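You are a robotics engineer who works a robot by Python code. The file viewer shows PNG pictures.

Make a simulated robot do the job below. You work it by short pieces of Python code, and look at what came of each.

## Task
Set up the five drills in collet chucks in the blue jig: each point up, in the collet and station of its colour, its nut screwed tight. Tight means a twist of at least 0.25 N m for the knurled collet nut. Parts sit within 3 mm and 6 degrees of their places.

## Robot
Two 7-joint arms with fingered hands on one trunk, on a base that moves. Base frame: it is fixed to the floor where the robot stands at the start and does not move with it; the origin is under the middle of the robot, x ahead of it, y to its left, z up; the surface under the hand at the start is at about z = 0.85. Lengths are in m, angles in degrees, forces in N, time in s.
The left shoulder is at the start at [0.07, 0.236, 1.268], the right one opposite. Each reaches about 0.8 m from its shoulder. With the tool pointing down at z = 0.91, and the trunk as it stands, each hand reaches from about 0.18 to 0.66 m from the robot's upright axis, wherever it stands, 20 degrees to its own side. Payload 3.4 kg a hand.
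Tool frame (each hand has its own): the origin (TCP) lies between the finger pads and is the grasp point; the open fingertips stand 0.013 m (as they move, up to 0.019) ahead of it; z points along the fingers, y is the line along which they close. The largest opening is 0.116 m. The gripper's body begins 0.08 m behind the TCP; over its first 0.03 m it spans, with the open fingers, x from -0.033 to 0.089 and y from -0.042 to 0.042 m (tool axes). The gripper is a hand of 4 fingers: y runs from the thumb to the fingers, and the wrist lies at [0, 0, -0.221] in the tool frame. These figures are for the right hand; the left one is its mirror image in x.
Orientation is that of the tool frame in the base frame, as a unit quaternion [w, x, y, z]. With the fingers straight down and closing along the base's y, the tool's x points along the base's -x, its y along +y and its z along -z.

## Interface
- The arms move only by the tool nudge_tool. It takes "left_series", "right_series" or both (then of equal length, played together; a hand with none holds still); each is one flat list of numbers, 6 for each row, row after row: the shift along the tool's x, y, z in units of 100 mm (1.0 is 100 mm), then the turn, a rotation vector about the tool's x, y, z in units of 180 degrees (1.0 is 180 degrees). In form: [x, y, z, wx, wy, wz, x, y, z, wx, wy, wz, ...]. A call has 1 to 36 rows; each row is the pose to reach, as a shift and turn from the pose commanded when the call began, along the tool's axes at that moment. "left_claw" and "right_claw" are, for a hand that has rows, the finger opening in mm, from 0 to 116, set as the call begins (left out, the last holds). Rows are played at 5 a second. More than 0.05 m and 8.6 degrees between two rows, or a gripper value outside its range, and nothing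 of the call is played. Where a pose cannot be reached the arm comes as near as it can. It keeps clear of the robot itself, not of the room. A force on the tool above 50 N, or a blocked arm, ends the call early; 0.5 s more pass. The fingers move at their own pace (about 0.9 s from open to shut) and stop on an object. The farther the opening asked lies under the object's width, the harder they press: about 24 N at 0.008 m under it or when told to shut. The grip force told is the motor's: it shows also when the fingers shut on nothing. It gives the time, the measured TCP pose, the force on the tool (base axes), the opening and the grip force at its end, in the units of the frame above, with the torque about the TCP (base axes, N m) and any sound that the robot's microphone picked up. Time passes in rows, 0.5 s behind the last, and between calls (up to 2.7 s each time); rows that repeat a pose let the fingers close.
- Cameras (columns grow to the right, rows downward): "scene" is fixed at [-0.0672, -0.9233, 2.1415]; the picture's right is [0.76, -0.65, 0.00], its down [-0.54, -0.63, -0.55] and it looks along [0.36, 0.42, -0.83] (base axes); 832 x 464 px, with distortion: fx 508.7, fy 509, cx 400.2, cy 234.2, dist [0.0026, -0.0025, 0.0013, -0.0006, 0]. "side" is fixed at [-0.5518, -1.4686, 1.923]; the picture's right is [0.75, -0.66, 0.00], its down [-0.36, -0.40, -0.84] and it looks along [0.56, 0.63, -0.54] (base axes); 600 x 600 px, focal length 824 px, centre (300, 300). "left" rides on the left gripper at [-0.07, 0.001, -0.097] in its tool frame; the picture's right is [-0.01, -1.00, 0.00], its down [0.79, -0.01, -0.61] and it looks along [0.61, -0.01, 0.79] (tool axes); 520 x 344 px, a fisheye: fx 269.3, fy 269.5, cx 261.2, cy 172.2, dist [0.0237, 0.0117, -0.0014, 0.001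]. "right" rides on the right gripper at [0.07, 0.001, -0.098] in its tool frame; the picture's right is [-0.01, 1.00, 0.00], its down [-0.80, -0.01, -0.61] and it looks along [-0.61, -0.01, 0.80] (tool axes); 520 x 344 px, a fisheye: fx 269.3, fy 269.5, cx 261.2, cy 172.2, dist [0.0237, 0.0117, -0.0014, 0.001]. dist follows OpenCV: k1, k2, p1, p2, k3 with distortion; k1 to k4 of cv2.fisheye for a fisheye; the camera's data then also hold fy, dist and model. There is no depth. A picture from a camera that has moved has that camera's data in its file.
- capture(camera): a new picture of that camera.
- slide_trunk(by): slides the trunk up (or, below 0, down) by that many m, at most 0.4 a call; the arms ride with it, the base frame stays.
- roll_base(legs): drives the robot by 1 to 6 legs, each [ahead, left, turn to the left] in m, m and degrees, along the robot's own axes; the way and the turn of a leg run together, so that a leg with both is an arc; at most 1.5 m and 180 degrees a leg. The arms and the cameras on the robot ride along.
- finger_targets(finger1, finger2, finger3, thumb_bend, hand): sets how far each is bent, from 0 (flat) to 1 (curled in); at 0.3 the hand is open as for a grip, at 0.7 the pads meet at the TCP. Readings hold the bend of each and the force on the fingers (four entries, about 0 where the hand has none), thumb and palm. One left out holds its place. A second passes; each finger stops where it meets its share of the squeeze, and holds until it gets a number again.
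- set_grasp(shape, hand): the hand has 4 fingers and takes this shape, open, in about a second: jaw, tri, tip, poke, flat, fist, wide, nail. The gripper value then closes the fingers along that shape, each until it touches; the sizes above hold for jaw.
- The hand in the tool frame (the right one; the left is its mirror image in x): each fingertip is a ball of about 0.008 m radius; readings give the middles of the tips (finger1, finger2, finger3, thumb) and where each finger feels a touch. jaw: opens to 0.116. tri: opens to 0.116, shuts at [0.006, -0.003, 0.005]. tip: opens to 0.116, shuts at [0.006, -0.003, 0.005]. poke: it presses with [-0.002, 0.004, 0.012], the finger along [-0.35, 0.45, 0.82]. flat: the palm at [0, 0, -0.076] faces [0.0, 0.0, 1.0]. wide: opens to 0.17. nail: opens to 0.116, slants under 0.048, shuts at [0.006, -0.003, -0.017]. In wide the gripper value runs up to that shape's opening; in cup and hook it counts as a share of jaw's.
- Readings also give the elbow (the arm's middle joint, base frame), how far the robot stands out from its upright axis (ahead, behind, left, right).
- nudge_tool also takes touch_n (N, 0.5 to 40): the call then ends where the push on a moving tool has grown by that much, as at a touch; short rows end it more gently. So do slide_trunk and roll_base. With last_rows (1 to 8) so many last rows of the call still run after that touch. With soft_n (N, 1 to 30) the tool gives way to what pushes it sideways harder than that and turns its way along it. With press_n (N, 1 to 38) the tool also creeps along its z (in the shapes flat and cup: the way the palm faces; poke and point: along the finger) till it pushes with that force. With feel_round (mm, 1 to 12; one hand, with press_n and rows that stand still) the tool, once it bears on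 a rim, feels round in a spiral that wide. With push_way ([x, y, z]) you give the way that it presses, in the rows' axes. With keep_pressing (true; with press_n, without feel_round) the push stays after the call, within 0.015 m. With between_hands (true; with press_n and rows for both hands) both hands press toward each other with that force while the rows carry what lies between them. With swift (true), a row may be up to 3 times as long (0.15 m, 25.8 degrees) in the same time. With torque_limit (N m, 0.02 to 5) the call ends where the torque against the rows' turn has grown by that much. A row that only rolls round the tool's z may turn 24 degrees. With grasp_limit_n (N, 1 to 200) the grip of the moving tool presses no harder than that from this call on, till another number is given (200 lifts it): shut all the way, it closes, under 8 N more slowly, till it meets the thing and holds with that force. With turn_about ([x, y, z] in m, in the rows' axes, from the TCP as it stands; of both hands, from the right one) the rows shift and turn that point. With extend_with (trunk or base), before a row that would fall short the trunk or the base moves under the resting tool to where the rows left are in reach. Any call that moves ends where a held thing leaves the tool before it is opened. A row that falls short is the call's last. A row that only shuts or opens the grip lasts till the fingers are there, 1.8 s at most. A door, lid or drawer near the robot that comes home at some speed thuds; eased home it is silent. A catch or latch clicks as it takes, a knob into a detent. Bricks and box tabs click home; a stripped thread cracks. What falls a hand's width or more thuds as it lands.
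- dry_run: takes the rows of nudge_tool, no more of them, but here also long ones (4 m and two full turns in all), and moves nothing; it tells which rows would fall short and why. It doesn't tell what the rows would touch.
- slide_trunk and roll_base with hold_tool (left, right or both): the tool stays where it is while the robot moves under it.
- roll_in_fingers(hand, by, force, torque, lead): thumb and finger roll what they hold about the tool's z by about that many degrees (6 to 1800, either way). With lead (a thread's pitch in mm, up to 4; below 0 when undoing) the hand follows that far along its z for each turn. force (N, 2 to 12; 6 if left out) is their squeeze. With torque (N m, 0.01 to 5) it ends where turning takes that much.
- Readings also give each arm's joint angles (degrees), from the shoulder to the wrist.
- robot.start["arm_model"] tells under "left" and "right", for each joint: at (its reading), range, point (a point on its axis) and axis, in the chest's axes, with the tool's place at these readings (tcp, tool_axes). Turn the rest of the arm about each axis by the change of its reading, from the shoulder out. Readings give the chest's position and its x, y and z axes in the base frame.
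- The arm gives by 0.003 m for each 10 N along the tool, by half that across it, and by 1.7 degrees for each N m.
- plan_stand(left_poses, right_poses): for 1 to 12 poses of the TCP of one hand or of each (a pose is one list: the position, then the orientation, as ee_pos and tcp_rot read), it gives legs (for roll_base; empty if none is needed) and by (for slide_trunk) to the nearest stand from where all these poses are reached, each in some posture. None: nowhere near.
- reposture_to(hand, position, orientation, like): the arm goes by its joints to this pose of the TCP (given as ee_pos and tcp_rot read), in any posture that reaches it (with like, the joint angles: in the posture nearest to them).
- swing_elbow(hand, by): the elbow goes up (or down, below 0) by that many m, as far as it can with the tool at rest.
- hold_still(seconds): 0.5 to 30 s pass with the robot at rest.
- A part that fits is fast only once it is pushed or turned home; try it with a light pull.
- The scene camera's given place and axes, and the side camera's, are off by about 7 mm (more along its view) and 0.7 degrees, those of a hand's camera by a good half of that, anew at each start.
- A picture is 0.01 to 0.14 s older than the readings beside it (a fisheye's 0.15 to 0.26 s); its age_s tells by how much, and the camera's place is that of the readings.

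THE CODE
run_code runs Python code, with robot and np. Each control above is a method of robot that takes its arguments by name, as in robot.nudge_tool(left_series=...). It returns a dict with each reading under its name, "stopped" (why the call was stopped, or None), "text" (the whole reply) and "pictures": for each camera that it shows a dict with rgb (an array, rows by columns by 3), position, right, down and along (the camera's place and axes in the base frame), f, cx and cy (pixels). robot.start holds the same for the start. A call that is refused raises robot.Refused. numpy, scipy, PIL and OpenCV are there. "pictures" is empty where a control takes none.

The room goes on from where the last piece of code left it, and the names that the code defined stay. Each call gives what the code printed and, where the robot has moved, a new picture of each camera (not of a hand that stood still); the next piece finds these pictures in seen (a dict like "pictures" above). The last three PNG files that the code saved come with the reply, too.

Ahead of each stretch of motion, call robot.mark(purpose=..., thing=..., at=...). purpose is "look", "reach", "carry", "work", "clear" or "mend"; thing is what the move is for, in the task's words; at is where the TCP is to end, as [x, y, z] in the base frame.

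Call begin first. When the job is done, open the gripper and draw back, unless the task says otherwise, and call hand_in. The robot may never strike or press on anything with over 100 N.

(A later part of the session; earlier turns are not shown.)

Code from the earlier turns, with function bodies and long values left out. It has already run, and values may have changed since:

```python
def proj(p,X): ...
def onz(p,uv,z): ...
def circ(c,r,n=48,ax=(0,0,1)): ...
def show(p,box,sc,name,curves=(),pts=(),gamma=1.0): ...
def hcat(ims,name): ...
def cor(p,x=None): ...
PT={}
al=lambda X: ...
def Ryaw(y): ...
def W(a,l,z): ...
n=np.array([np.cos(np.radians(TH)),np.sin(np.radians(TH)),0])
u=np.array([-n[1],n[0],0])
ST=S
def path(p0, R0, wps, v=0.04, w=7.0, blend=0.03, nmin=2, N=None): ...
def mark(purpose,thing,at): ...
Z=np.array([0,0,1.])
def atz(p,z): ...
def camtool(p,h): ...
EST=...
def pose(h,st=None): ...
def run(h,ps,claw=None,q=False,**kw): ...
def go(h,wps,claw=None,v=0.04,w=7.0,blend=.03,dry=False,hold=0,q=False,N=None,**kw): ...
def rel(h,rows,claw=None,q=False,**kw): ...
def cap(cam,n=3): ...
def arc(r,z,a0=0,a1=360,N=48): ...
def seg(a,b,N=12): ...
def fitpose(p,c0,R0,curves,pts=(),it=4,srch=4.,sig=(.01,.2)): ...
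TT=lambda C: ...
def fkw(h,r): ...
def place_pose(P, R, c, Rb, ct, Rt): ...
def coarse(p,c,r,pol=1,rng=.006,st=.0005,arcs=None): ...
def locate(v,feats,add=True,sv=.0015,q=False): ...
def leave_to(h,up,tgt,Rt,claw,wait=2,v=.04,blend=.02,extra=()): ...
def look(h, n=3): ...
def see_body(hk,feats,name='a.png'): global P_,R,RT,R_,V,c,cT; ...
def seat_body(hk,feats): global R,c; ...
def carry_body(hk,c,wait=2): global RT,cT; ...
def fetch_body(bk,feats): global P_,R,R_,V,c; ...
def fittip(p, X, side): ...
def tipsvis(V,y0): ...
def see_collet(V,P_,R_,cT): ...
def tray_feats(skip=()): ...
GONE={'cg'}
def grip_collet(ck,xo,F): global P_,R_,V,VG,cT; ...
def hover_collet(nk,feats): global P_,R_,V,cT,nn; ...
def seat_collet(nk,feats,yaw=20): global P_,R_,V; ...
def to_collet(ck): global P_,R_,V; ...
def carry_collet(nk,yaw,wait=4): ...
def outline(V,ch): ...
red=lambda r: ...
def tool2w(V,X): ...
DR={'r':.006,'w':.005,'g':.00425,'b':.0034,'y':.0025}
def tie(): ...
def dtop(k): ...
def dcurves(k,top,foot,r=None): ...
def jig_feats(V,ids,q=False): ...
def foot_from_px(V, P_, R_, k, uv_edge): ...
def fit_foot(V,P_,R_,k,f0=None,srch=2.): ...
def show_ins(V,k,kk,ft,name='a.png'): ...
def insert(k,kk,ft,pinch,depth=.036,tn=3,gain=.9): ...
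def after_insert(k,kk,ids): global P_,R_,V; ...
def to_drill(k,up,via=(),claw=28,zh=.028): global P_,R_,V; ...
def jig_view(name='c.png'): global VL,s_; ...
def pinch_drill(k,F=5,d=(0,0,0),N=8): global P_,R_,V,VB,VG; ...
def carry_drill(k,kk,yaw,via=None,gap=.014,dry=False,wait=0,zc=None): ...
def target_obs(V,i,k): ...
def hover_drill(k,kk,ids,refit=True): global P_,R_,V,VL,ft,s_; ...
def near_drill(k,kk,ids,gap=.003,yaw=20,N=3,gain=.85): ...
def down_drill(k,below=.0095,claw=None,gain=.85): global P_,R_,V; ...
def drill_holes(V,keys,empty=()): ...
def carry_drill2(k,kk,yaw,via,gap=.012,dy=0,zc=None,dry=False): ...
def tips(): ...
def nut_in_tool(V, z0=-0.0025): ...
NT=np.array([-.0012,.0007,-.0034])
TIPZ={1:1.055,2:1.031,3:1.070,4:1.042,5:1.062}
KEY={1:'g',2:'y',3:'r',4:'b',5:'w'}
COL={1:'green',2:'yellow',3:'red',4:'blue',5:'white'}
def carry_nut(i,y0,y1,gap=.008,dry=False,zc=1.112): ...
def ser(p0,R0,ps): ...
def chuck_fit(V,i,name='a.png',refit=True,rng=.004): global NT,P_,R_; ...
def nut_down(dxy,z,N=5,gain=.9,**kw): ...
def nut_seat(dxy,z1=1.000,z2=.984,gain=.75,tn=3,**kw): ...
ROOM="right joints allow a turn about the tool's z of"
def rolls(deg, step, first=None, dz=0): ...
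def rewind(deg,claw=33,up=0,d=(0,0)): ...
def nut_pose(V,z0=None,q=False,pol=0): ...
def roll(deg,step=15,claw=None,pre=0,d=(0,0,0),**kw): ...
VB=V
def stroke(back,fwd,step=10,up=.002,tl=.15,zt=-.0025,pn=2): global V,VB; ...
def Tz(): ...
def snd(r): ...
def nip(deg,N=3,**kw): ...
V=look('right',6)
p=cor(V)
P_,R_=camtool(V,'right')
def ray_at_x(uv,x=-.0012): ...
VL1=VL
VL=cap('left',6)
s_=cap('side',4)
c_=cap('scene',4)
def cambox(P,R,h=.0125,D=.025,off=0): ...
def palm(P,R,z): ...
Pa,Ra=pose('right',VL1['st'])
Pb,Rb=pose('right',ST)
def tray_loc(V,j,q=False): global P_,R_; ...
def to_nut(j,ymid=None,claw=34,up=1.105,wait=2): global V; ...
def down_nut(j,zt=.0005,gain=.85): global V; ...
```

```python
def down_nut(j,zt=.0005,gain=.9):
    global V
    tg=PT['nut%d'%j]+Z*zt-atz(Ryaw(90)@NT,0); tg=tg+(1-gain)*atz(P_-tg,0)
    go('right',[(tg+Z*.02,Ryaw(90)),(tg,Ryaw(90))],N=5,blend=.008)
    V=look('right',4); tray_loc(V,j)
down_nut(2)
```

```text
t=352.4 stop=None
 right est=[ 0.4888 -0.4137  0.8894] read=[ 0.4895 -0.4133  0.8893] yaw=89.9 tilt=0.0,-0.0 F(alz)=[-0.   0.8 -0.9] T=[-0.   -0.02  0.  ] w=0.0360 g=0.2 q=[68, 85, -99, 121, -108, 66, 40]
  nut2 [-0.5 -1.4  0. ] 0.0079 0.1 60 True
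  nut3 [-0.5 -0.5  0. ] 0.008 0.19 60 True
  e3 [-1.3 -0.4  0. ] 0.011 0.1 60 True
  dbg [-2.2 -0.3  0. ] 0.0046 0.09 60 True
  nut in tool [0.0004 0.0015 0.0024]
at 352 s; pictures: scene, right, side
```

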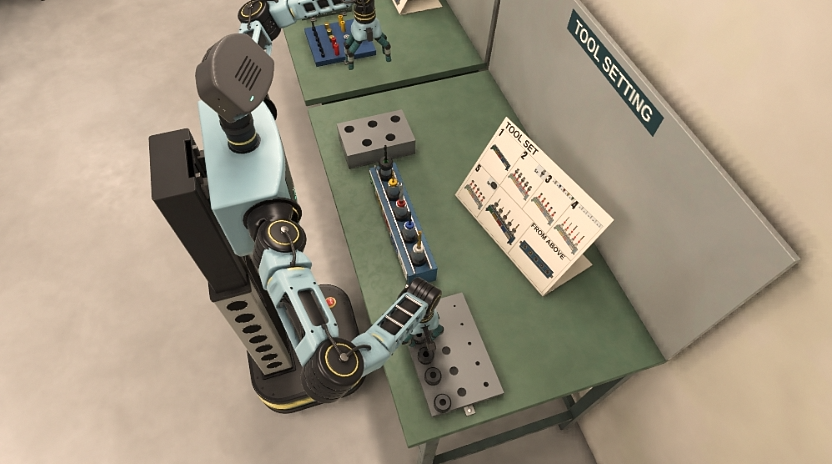

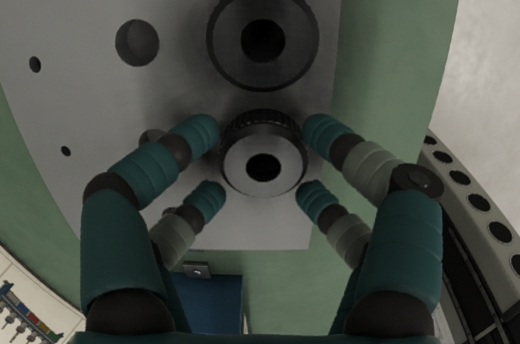

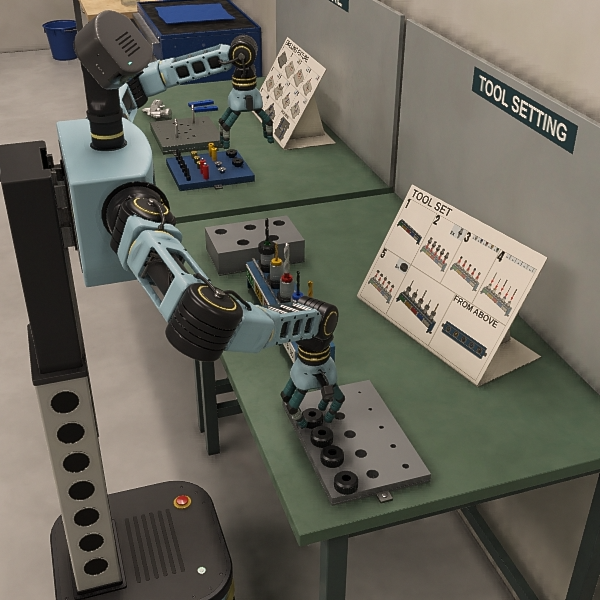

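```python
def grip_nut(j,d=(0,0,0),N=4,F=14):
    global V,VB,NT
    VB=V; GONE.add('nut%d'%j); p0,R0=pose('right')
    rel('right',[R0@np.array(d)]*N,claw=0,grasp_limit_n=F); tips()
    V=look('right',5); t=nut_pose(V,z0=(R_.T@(PT['nut%d'%j]-P_))[2]); 
    hcat([show(v,(170,95,350,250),4,None,gamma=.55) for v in (VB,V)],'a.png'); return t
nut_pose(V,z0=.002)
t=grip_nut(2,d=(.001,.0005,0))
```

```text
nut top in tool [0.0012 0.0014 0.0007] base z 0.8892 0.29 58
t=353.7 stop=None
 right est=[ 0.4899 -0.4139  0.8905] read=[ 0.4899 -0.4137  0.8887] yaw=89.9 tilt=0.1,-0.1 F(alz)m=[0.1 0.1 0.2] T=[-0.02 -0.01  0.02] w=0.0239 g=14.4 q=[68, 86, -99, 121, -108, 65, 40]
  tips [[0.0189, 0.0176, 0.0035], [-0.0187, 0.0185, 0.0042], [-0.0197, -0.0178, 0.0048], [0.0195, -0.0167, 0.0024]] 
  ff [13.0, 12.0, 12.5, 0.0, 11.2, 0.0] 
  touch [[0.0155, 0.0139, 0.0042], [-0.0158, 0.014, 0.0043], [-0.0155, -0.0139, 0.0049], [0.0148, -0.0136, 0.0028]]
  nut top in tool [-0.0004  0.0003  0.0002] base z 0.8896 0.11 60
at 354 s; pictures: scene, right, side, a.png
```

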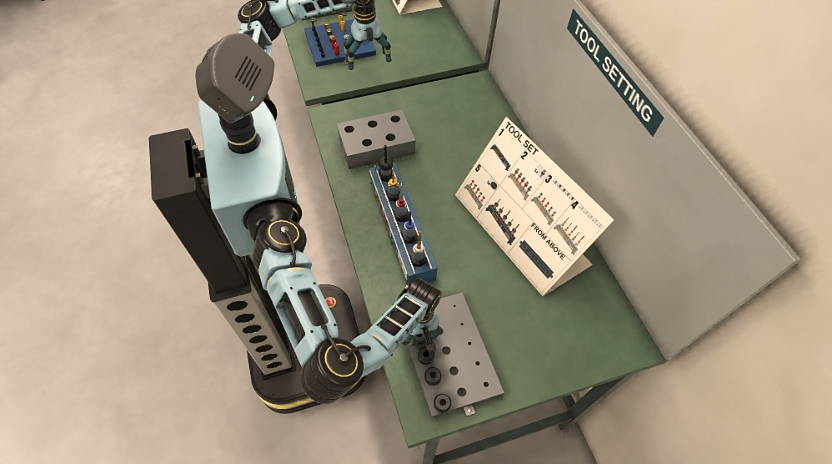

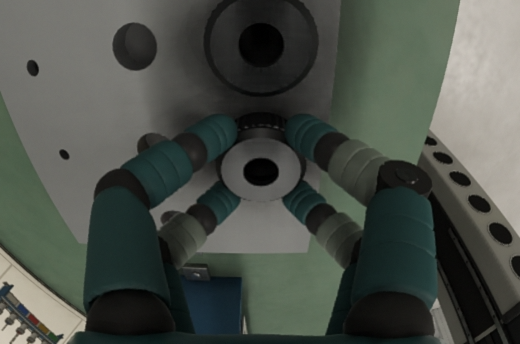

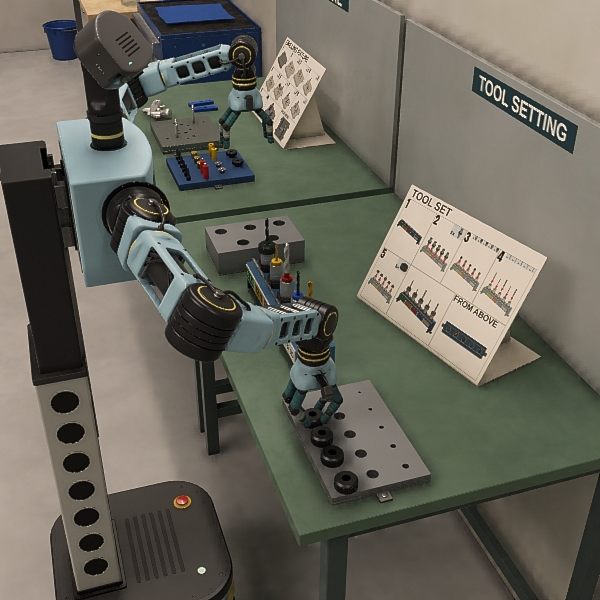

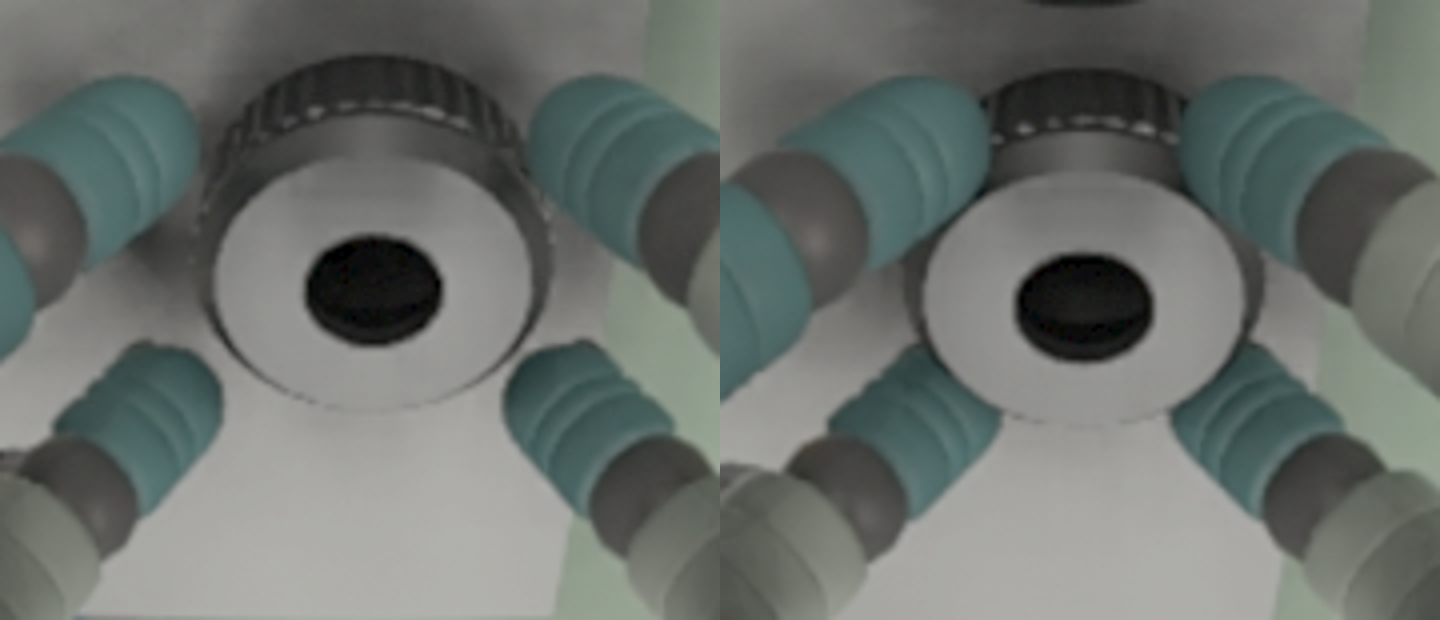

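```python
NT=np.array([-.0010,.0004,.0011])
def carry_nut(i,y0,y1,gap=.008,dry=False,zc=1.114,zt=None):
    p0,R0=pose('right'); Rt=Ryaw(y1); tg=atz(PT['k%d'%i],TIPZ[i]+gap+.020)-Rt@NT
    zc=max(zc,tg[2]+.006)
    L1=zc-p0[2]; L2=np.linalg.norm((tg-p0)[:2]); L3=zc-tg[2]; f=lambda s:y0+(y1-y0)*s
    a=p0+Z*.03; S=L1-.03+L2+L3*.5
    wps=[(a,R0),(atz(p0,zc),Ryaw(f((L1-.03)/S))),((atz(p0,zc)+atz(tg,zc))/2,Ryaw(f((L1-.03+L2/2)/S))),(atz(tg,zc),Ryaw(f((L1-.03+L2)/S))),(tg,Rt)]
    if dry: return go('right',wps+[(atz(tg,.985),Rt)],dry=True,v=.04,w=8.2,blend=.03)
    mark('carry','nut for the %s drill'%COL[i],tg)
    go('right',wps,v=.04,w=8.2,blend=.03); tips()
r=carry_nut(2,90,310,dry=True,gap=.010)
if 'every row' in r['text']:
    carry_nut(2,90,310,gap=.010)
    V=look('right',6); nut_pose(V); ca,cb,cc,nt=chuck_fit(V,2)
```

```text
33 rows: every row is in reach
t=361.3 stop=None
 right est=[0.5491 0.0189 1.064 ] read=[0.549  0.0189 1.0658] yaw=-49.9 tilt=-0.0,-0.0 F(alz)=[-0.3 -0.  -1.6] T=[-0.02 -0.01  0.01] w=0.0232 g=14.7 q=[90, 4, -87, 89, -90, 93, -135]
  tips [[0.0189, 0.0176, 0.0035], [-0.0185, 0.0176, 0.0032], [-0.0197, -0.0178, 0.0048], [0.0194, -0.0169, 0.0034]] 
  ff [13.5, 15.1, 14.7, 0.1, 15.4, 0.2] 
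  touch [[0.0153, 0.0146, 0.0038], [-0.0151, 0.0132, 0.0032], [-0.015, -0.0138, 0.0034], [0.0152, -0.0121, 0.0036]]
  nut top in tool [-0.0004  0.0004  0.0001] base z 1.065 0.2 49
  hole in tool [-0.0009  0.0003  0.0011] 0.15 30
   rim  chuck-nut in tool mm [ 0.8  1.5 85.8] 0.29 20  vs map [0.1 1.6]
   head chuck-nut in tool mm [-0.8  1.2 79.2] 0.38 18  vs map [0.8 0.2]
   bore chuck-nut in tool mm [-0.5 -0.  79.2] 0.29 29  vs map [-0.3 -0.4]
  map: chuck-nut in tool [-0.4  0.5 79.2]
at 361 s; pictures: scene, right, side, a.png
```

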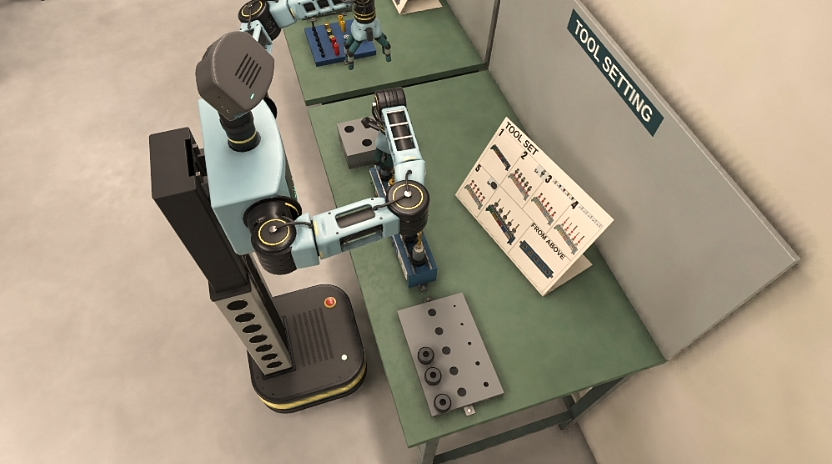

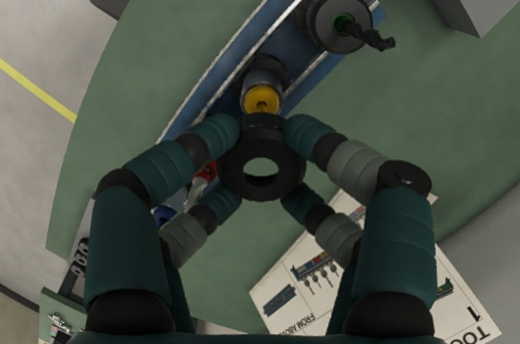

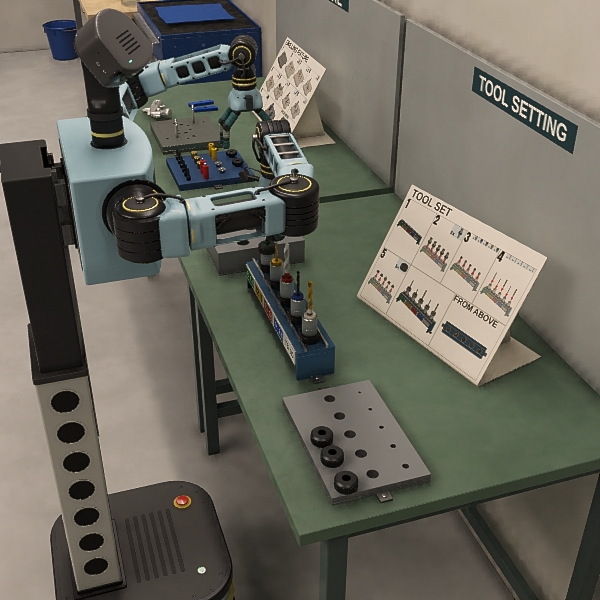

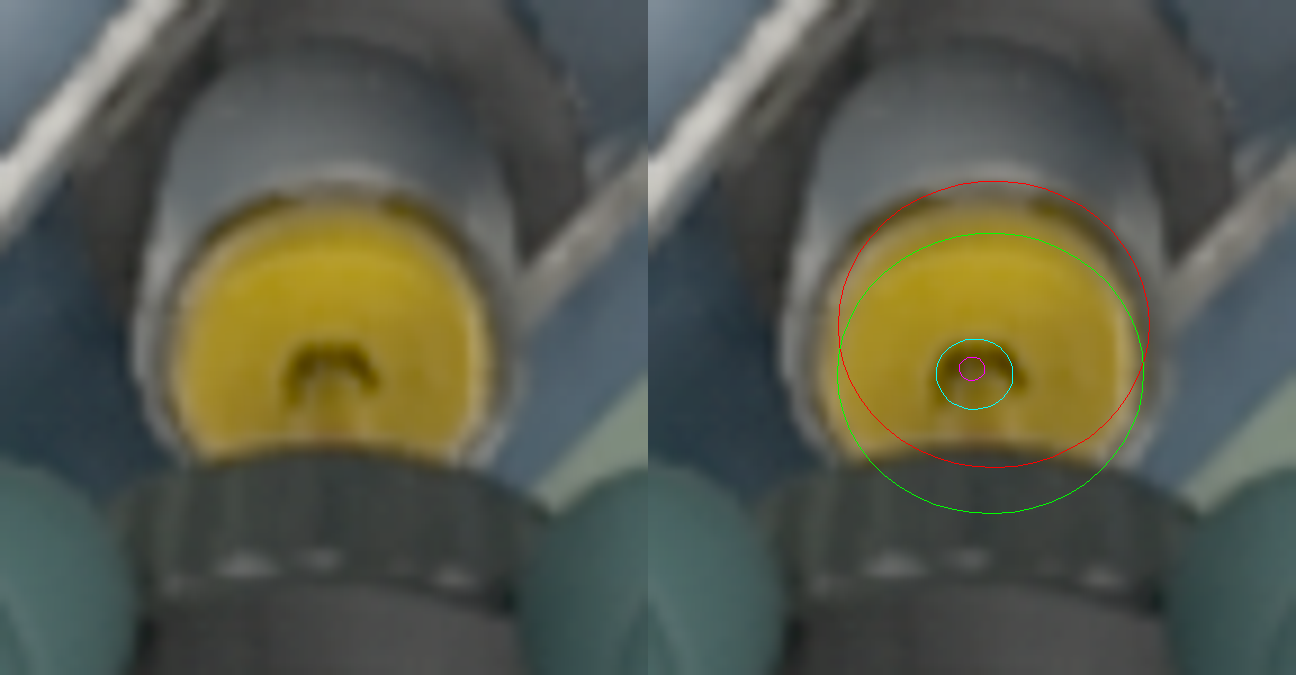

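```python
def over_view(i,name='a.png'):
    global V,P_,R_
    V=look('right',6); p=cor(V); P_,R_=camtool(V,'right'); nt=P_+R_@NT; rd=DR[KEY[i]]
    ax=[np.array([atz(nt,nt[2]-.012)+s*rd*R_[:,1],atz(nt,TIPZ[i])+s*rd*R_[:,1]]) for s in(-1,1)]
    side=[np.array([atz(nt,.978)+s*.0155*R_[:,1],atz(nt,.945)+s*.0155*R_[:,1]]) for s in(-1,1)]
    print('  map: chuck-nut in tool',(R_.T@(PT['k%d'%i]-nt)*1000).round(1))
    hcat([show(p,(215,75,307,235),7,None,gamma=.5),show(p,(215,75,307,235),7,None,ax+side+[circ(atz(nt,.9585),.0155),circ(nt,.0081)],gamma=.5)],name)
nut_down((-1.0,.5),1.016)
over_view(2)
```

```text
t=362.9 stop=None
 right est=[0.55   0.0174 1.0151] read=[0.5505 0.0161 1.0138] yaw=-49.8 tilt=-0.0,-0.0 F(alz)=[ 0.3 -0.1 -0.9] T=[ 0.01  0.   -0.01] w=0.0232 g=14.0 q=[86, 4, -92, 89, -94, 88, -135]
  map: chuck-nut in tool [ 2.1  0.8 30.3]
at 363 s; pictures: scene, right, side, a.png
```

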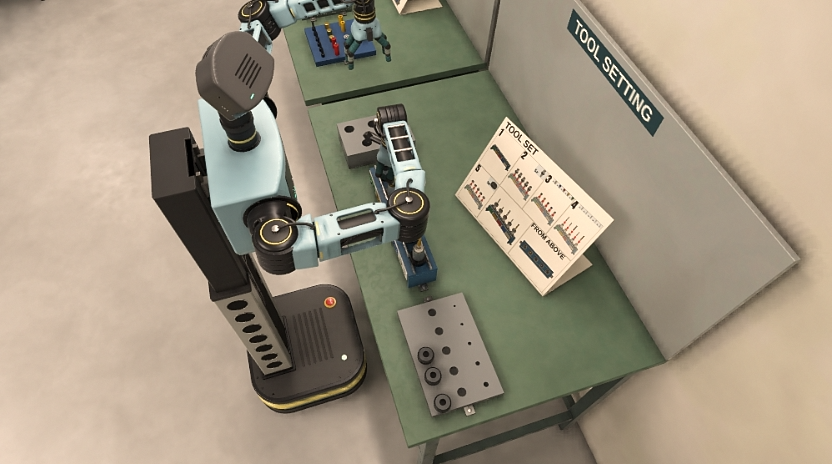

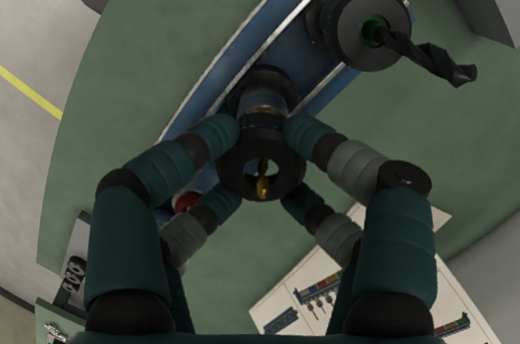

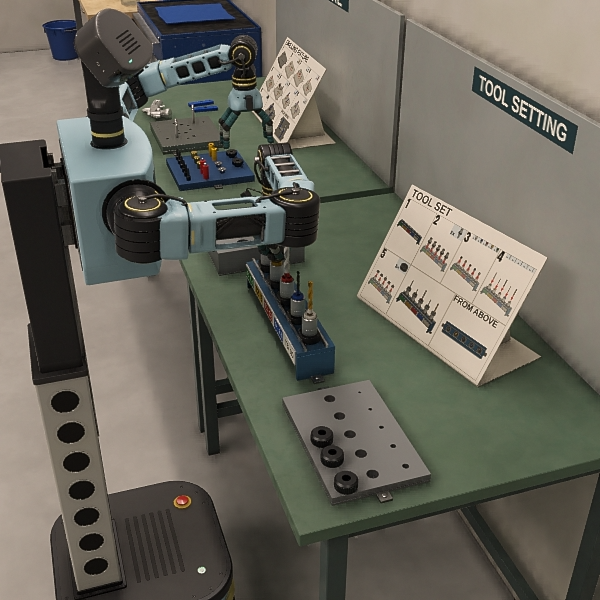

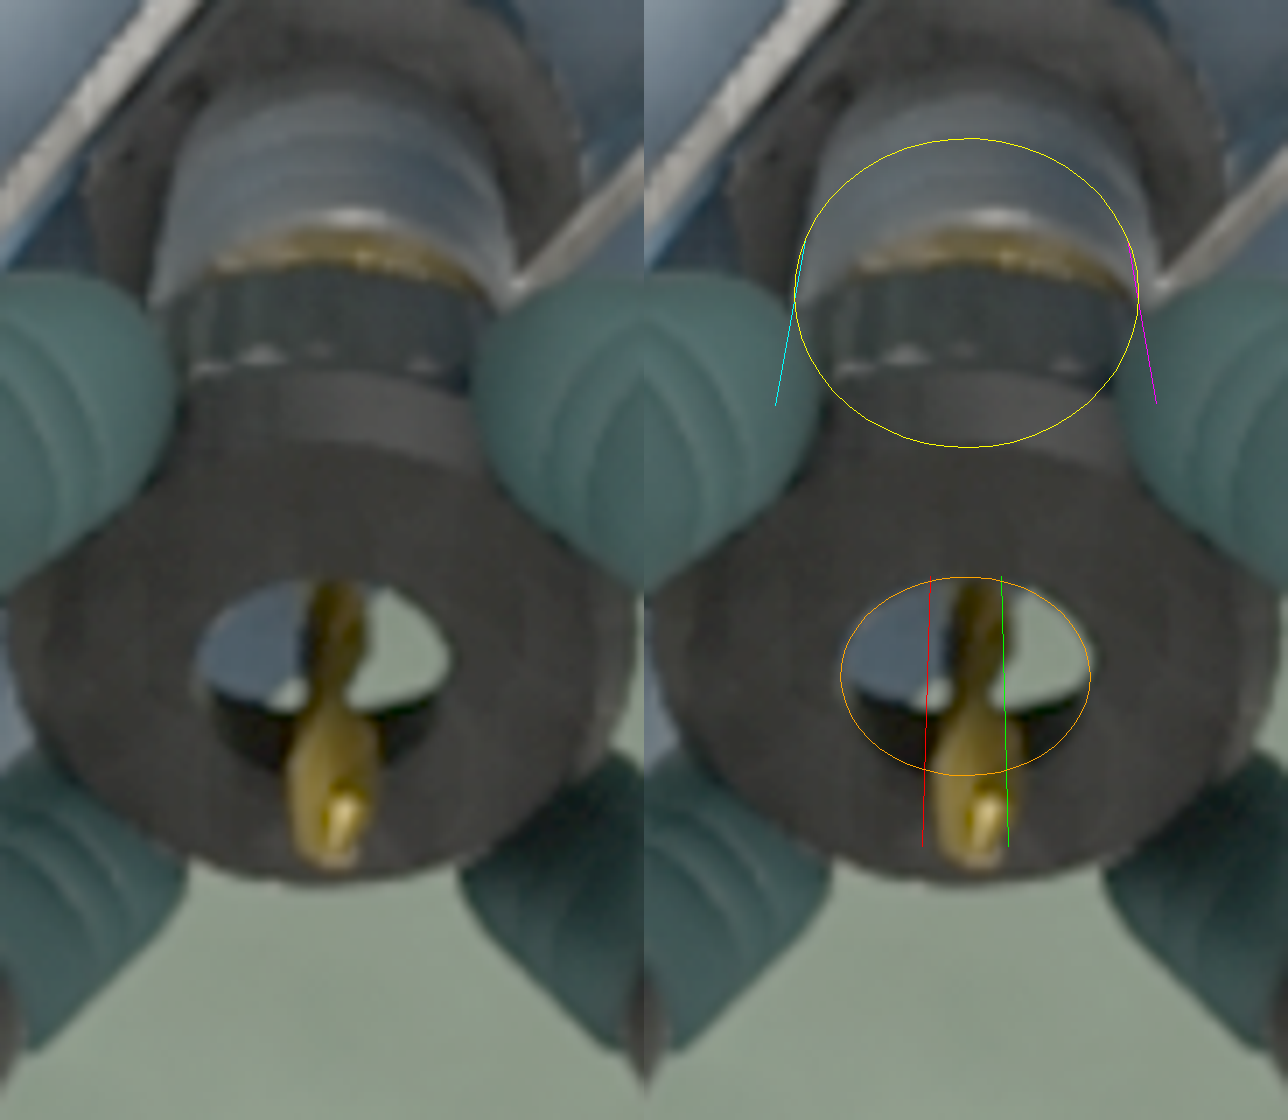

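```python
def rim_x(v,uu=None):
    p=cor(V); nt=P_+R_@NT; X=onz(p,np.array([[uu or 263,v]],float),.978)[0]; return (R_.T@(X-nt))[0]*1000-14.3
dx=rim_x(75+226/7); print('dx',dx)
dx=np.clip(dx,-1.5,1.5)
r=nut_seat((dx,.8),z1=1.004,z2=.988)
V=look('right',6); nut_pose(V); show(V,(170,60,350,260),5,'a.png',gamma=.55)
```

```text
dx 1.1733506364329482
t=365.2 stop=stopped in row 9 (right hand): the force on the tool changed by as much as was asked; the commanded pose now lies on the row's line, as far along as the tool got
 right est=[0.5502 0.0187 0.9941] read=[0.5502 0.0187 0.9941] yaw=-49.8 tilt=-0.1,-0.0 F(alz)=[ 0.7 -1.6 -0.8] T=[0.   0.   0.01] w=0.0232 g=13.9 q=[84, 3, -93, 88, -96, 86, -136]
 extra: {'stopped in row 9 (right hand)': "the force on the tool changed by as much as was asked; the commanded pose now lies on the row's line, as far along as the tool got"}
  tips [[0.0189, 0.0176, 0.0035], [-0.0192, 0.0181, 0.0037], [-0.0191, -0.018, 0.0033], [0.0194, -0.0169, 0.0034]] 
  ff [13.6, 15.2, 15.8, 0.0, 14.9, 0.1] 
  touch [[0.0153, 0.0141, 0.004], [-0.0152, 0.0138, 0.0048], [-0.0156, -0.0145, 0.0031], [0.0146, -0.0132, 0.0037]]
  nut top in tool [-0.0007  0.0003 -0.    ] base z 0.9948 0.2 46
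at 365 s; pictures: scene, right, side, a.png
```

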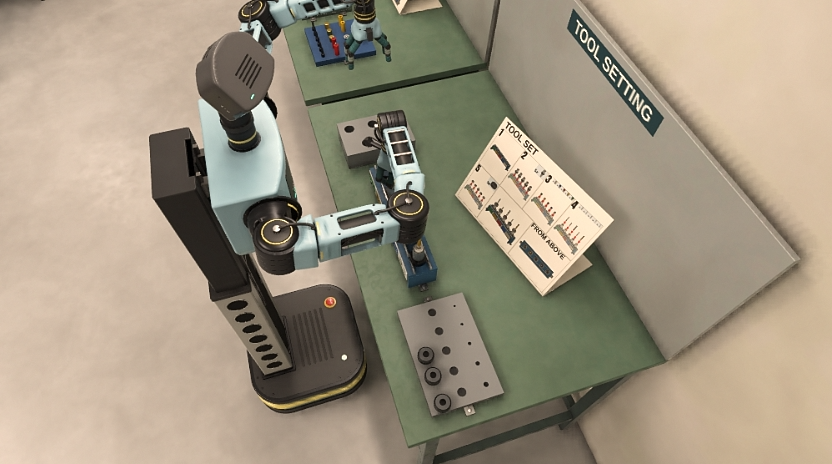

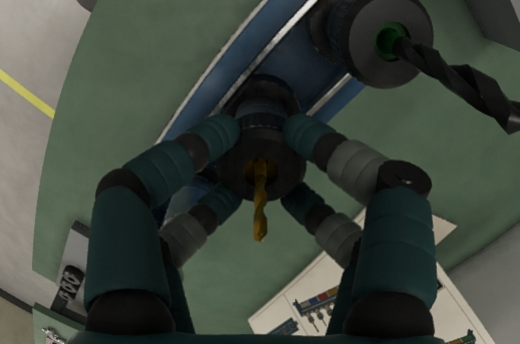

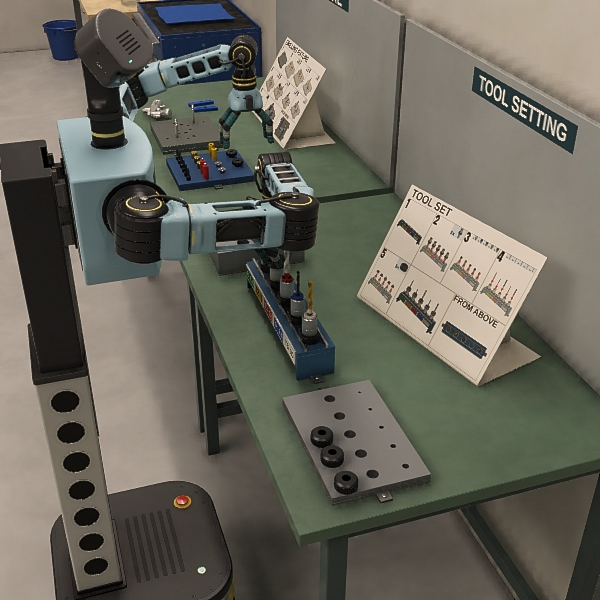

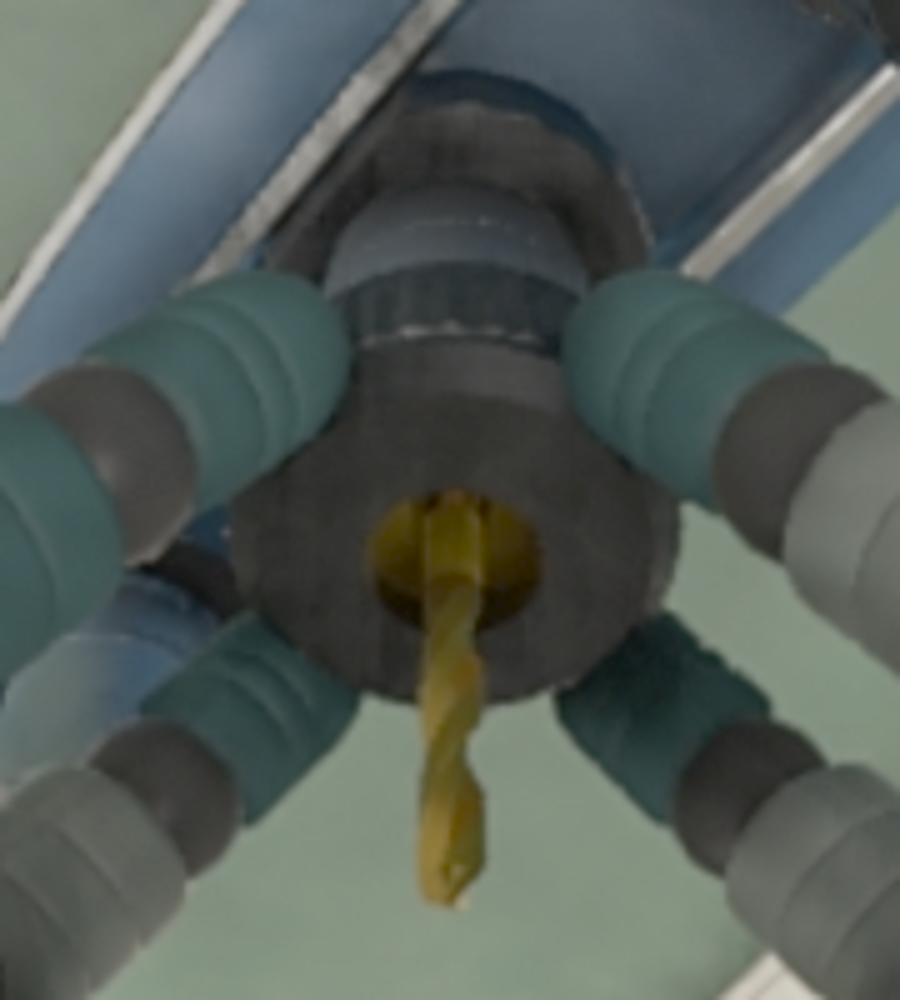

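```python
mark('work','screw the nut of the yellow drill tight',pose('right')[0])
VB=V; print(ST[ROOM])
r=roll(298,17,press_n=4,torque_limit=.2); CUM=r['turned']
V=look('right',6); nut_pose(V); hcat([show(v,(190,90,330,290),4.5,None,gamma=.55) for v in (VB,V)],'a.png')
```

```text
[310.0, -30.0]
t=369.6 stop=None
 right est=[0.5506 0.0186 0.9911] read=[0.5506 0.0186 0.9911] yaw=12.0 tilt=0.0,-0.0 F(alz)=[ 3.7 -2.7  3.3] T=[-0.02 -0.03  0.07] w=0.0229 g=13.9 q=[72, 3, -81, 87, -109, 96, 160]
  turned 298.2 dz -3.0 room [10.0, -330.0] []
  tips [[0.0189, 0.0176, 0.0035], [-0.0193, 0.0176, 0.0033], [-0.0185, -0.0175, 0.0042], [0.0194, -0.0169, 0.0034]] 
  ff [14.1, 14.6, 17.8, 0.0, 15.5, 0.0] 
  touch [[0.0145, 0.0137, 0.0034], [-0.015, 0.0136, 0.0031], [-0.0152, -0.0139, 0.0051], [0.0152, -0.0132, 0.0047]]
  nut top in tool [-0.0006 -0.0001 -0.0002] base z 0.9923 0.19 55
at 370 s; pictures: scene, right, side, a.png
```

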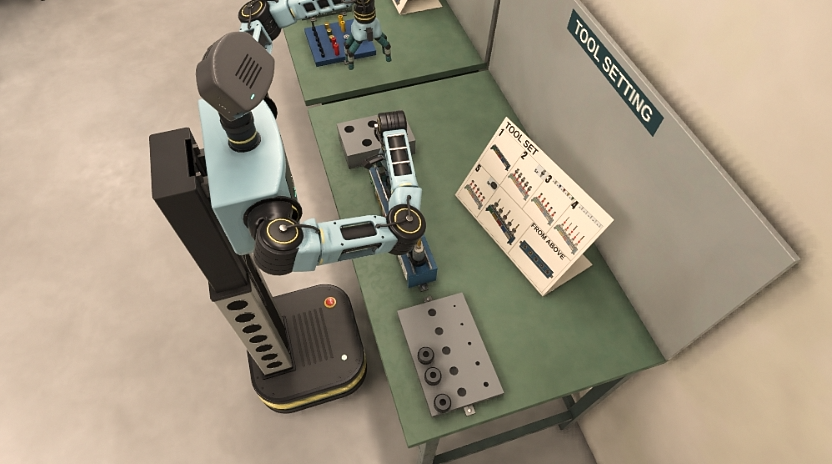

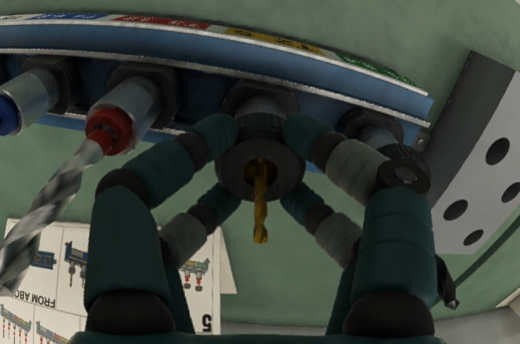

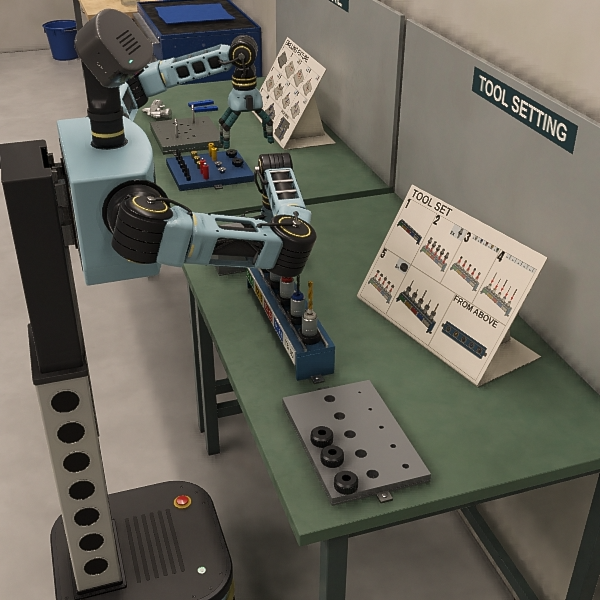

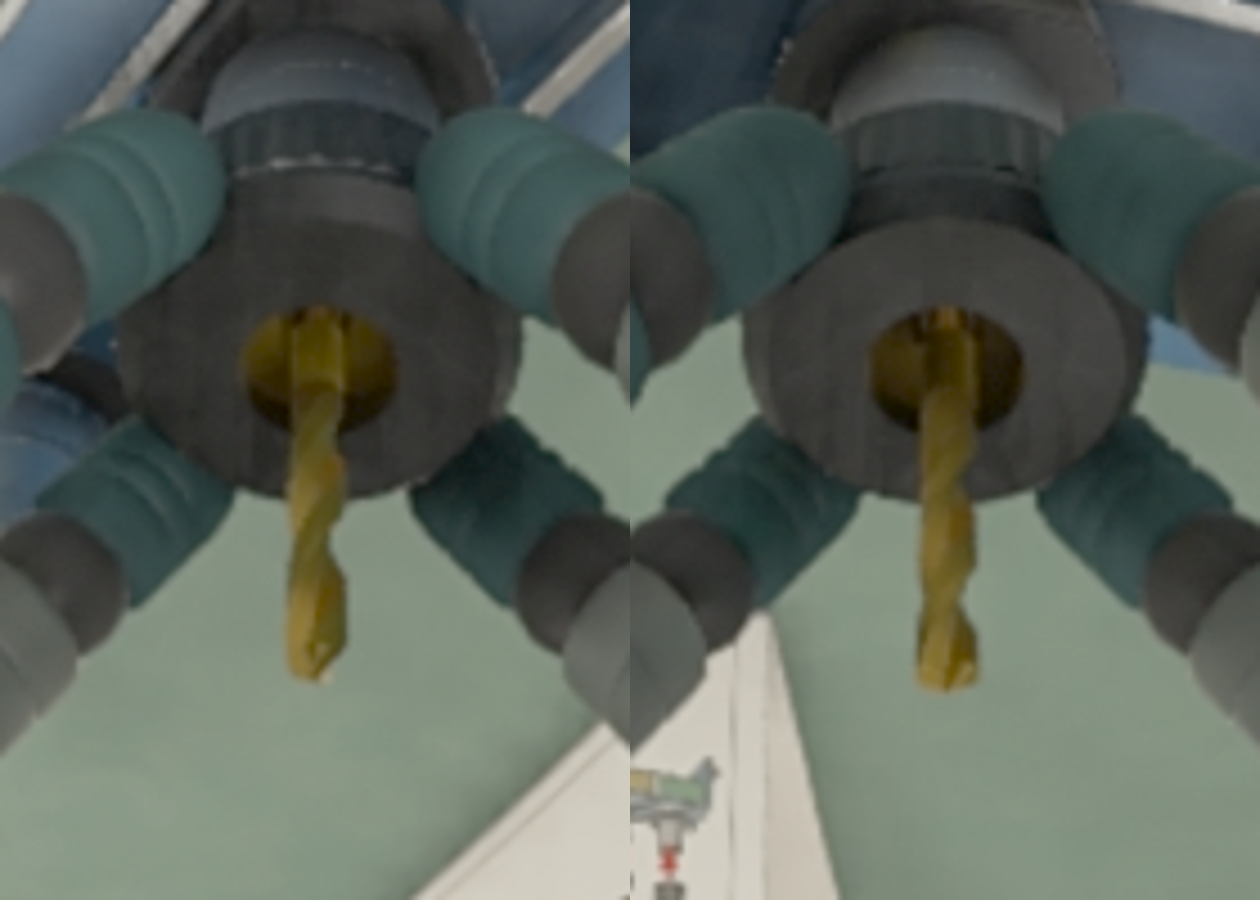

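```python
def nut_z(V,x=-.0010,z0=.002):
    # height of the gripped (self-centred) nut's top in the tool, from its place in the picture
    t=nut_pose(V,z0=z0,q=True); o=np.array([.0733,.0012,-.0963]); return (o+(t-o)*(x-o[0])/(t[0]-o[0]))[2],t
def stroke(back,fwd,step=20,up=.002,tl=.2,zt=None,pn=2,slow=None,z0=.002):
    global V,VB,CUM
    rewind(back,up=up); V=look('right',4); t=nut_pose(V,z0=z0)
    dz=0 if zt is None else np.clip(.7*(t[2]+.0008-zt),-.003,.003)
    r=roll(fwd,step,claw=0,pre=2,d=(.8*(t[0]+.0006),.8*(t[1]-.0003),dz),press_n=pn,torque_limit=tl); CUM+=r['turned']
    VB=V; V=look('right',6); print('  gripped nut z',nut_z(V,z0=z0),'CUM',round(CUM)); hcat([show(v,(170,90,350,344),3.8,None,gamma=.55) for v in (VB,V)],'a.png'); return r
print(nut_z(V))
r=stroke(312,314,up=.0045,zt=.004)
```

```text
(np.float64(0.00032810484419540376), array([-0.0006, -0.0001, -0.0002]))
t=373.6 stop=None
 right est=[0.5505 0.019  0.9945] read=[0.5505 0.019  0.9945] yaw=-35.8 tilt=-0.1,0.1 F(alz)=[ 0.2 -0.1  0.4] T=[ 0.   -0.01 -0.03] w=0.0334 g=0.0 q=[86, 3, -95, 88, -94, 84, -149]
  room [330.0, -20.0]
  nut top in tool [-0.002  -0.0003  0.0028] base z 0.992 0.2 58
t=378.0 stop=None
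 right est=[0.5521 0.0184 0.9965] read=[0.5521 0.0184 0.9965] yaw=9.8 tilt=-0.1,0.0 F(alz)=[2.3 3.2 1.8] T=[0.03 0.   0.02] w=0.0201 g=14.0 q=[77, 3, -86, 88, -104, 93, 164]
  turned 314.4 dz 2.0 room [10.0, -330.0] []
  tips [[0.0198, 0.0129, 0.0031], [-0.0185, 0.0133, 0.0031], [-0.0185, -0.0148, 0.0024], [0.0192, -0.0143, 0.0033]] 
  ff [12.2, 11.4, 12.8, 0.1, 10.5, 0.0] 
  touch [[0.0153, 0.0121, 0.0102], [-0.015, 0.0129, 0.0101], [-0.0157, -0.0145, 0.0106], [0.0144, -0.0127, 0.0098]]
  gripped nut z (np.float64(0.006672728647561993), array([0.0026, 0.0005, 0.0016])) CUM 613
at 378 s; pictures: scene, right, side, a.png
```

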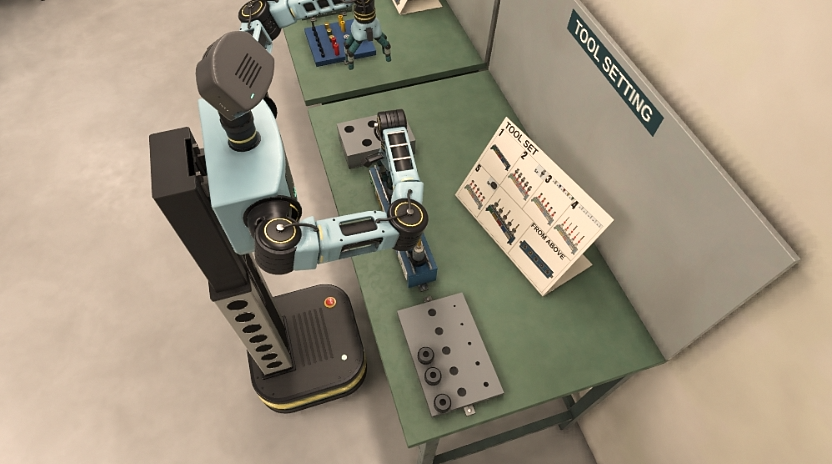

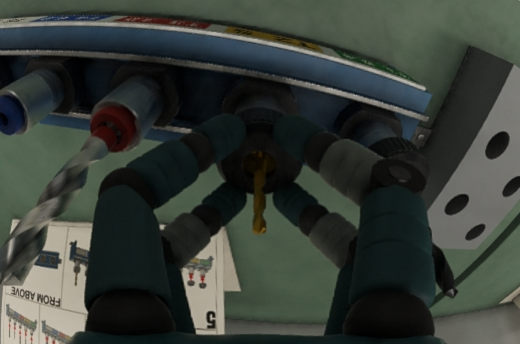

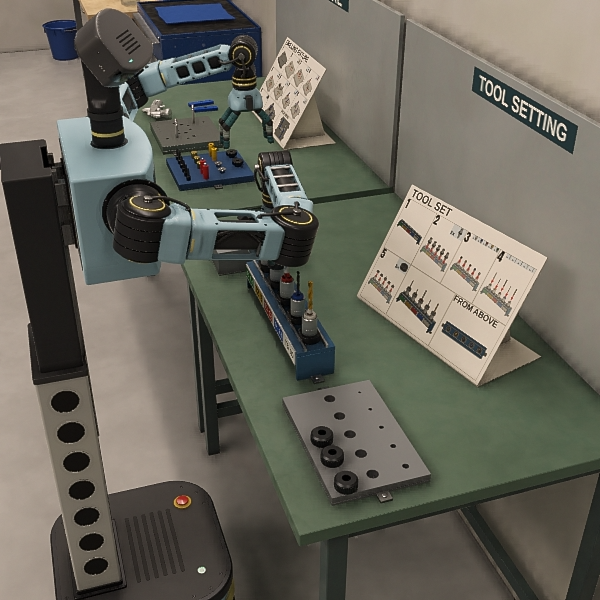

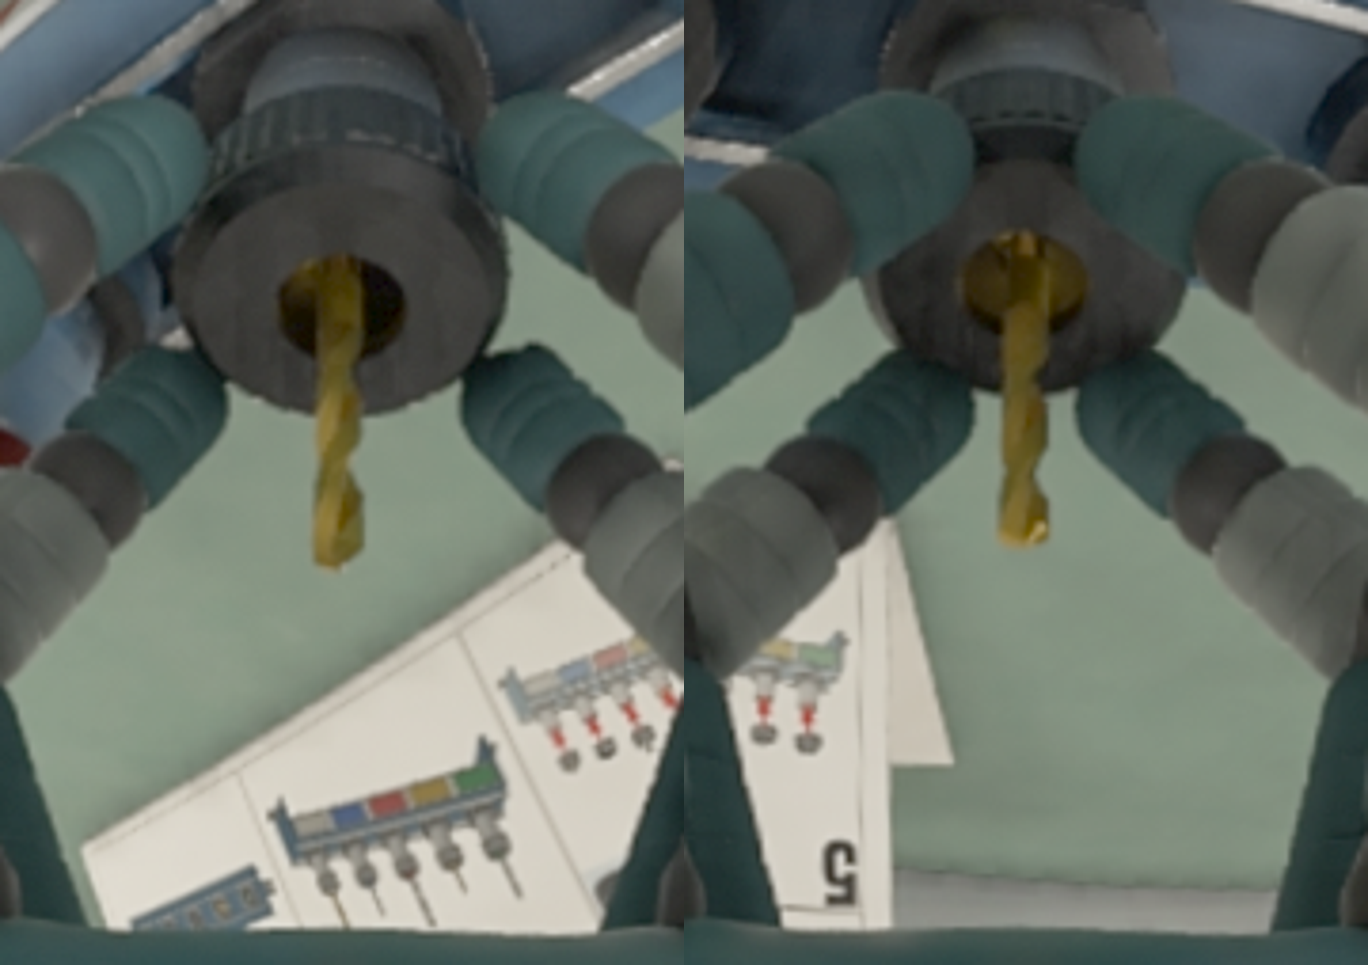

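```python
r=stroke(314,314,up=.0005,zt=.007,pn=3,z0=.006)
```

```text
t=382.4 stop=None
 right est=[0.5504 0.0174 0.9968] read=[0.5504 0.0174 0.9968] yaw=-35.8 tilt=-0.3,0.2 F(alz)=[ 0.1  0.7 -0.2] T=[-0.03 -0.03  0.  ] w=0.0327 g=0.0 q=[87, 3, -96, 88, -93, 84, -149]
  room [320.0, -20.0]
  nut top in tool [-0.0011  0.0014  0.006 ] base z 0.9907 0.2 44
t=386.8 stop=None
 right est=[0.5508 0.0187 0.9964] read=[0.5508 0.0187 0.9964] yaw=10.1 tilt=-0.1,-0.1 F(alz)=[1.  1.3 4.2] T=[0.06 0.01 0.07] w=0.0169 g=13.7 q=[80, 3, -88, 88, -101, 91, 164]
  turned 314.1 dz -0.4 room [10.0, -330.0] []
  tips [[0.0196, 0.0135, 0.0041], [-0.019, 0.0145, 0.0043], [-0.0189, -0.0146, 0.0037], [0.0193, -0.0145, 0.0024]] 
  ff [12.5, 11.7, 13.8, 0.0, 11.0, 0.0] 
  touch [[0.0139, 0.0142, 0.0118], [-0.0136, 0.0131, 0.0119], [-0.0138, -0.0147, 0.0128], [0.0139, -0.0139, 0.012]]
  gripped nut z (np.float64(0.007854802922490953), array([0.0012, 0.0006, 0.0048])) CUM 927
at 387 s; pictures: scene, right, side, a.png
```

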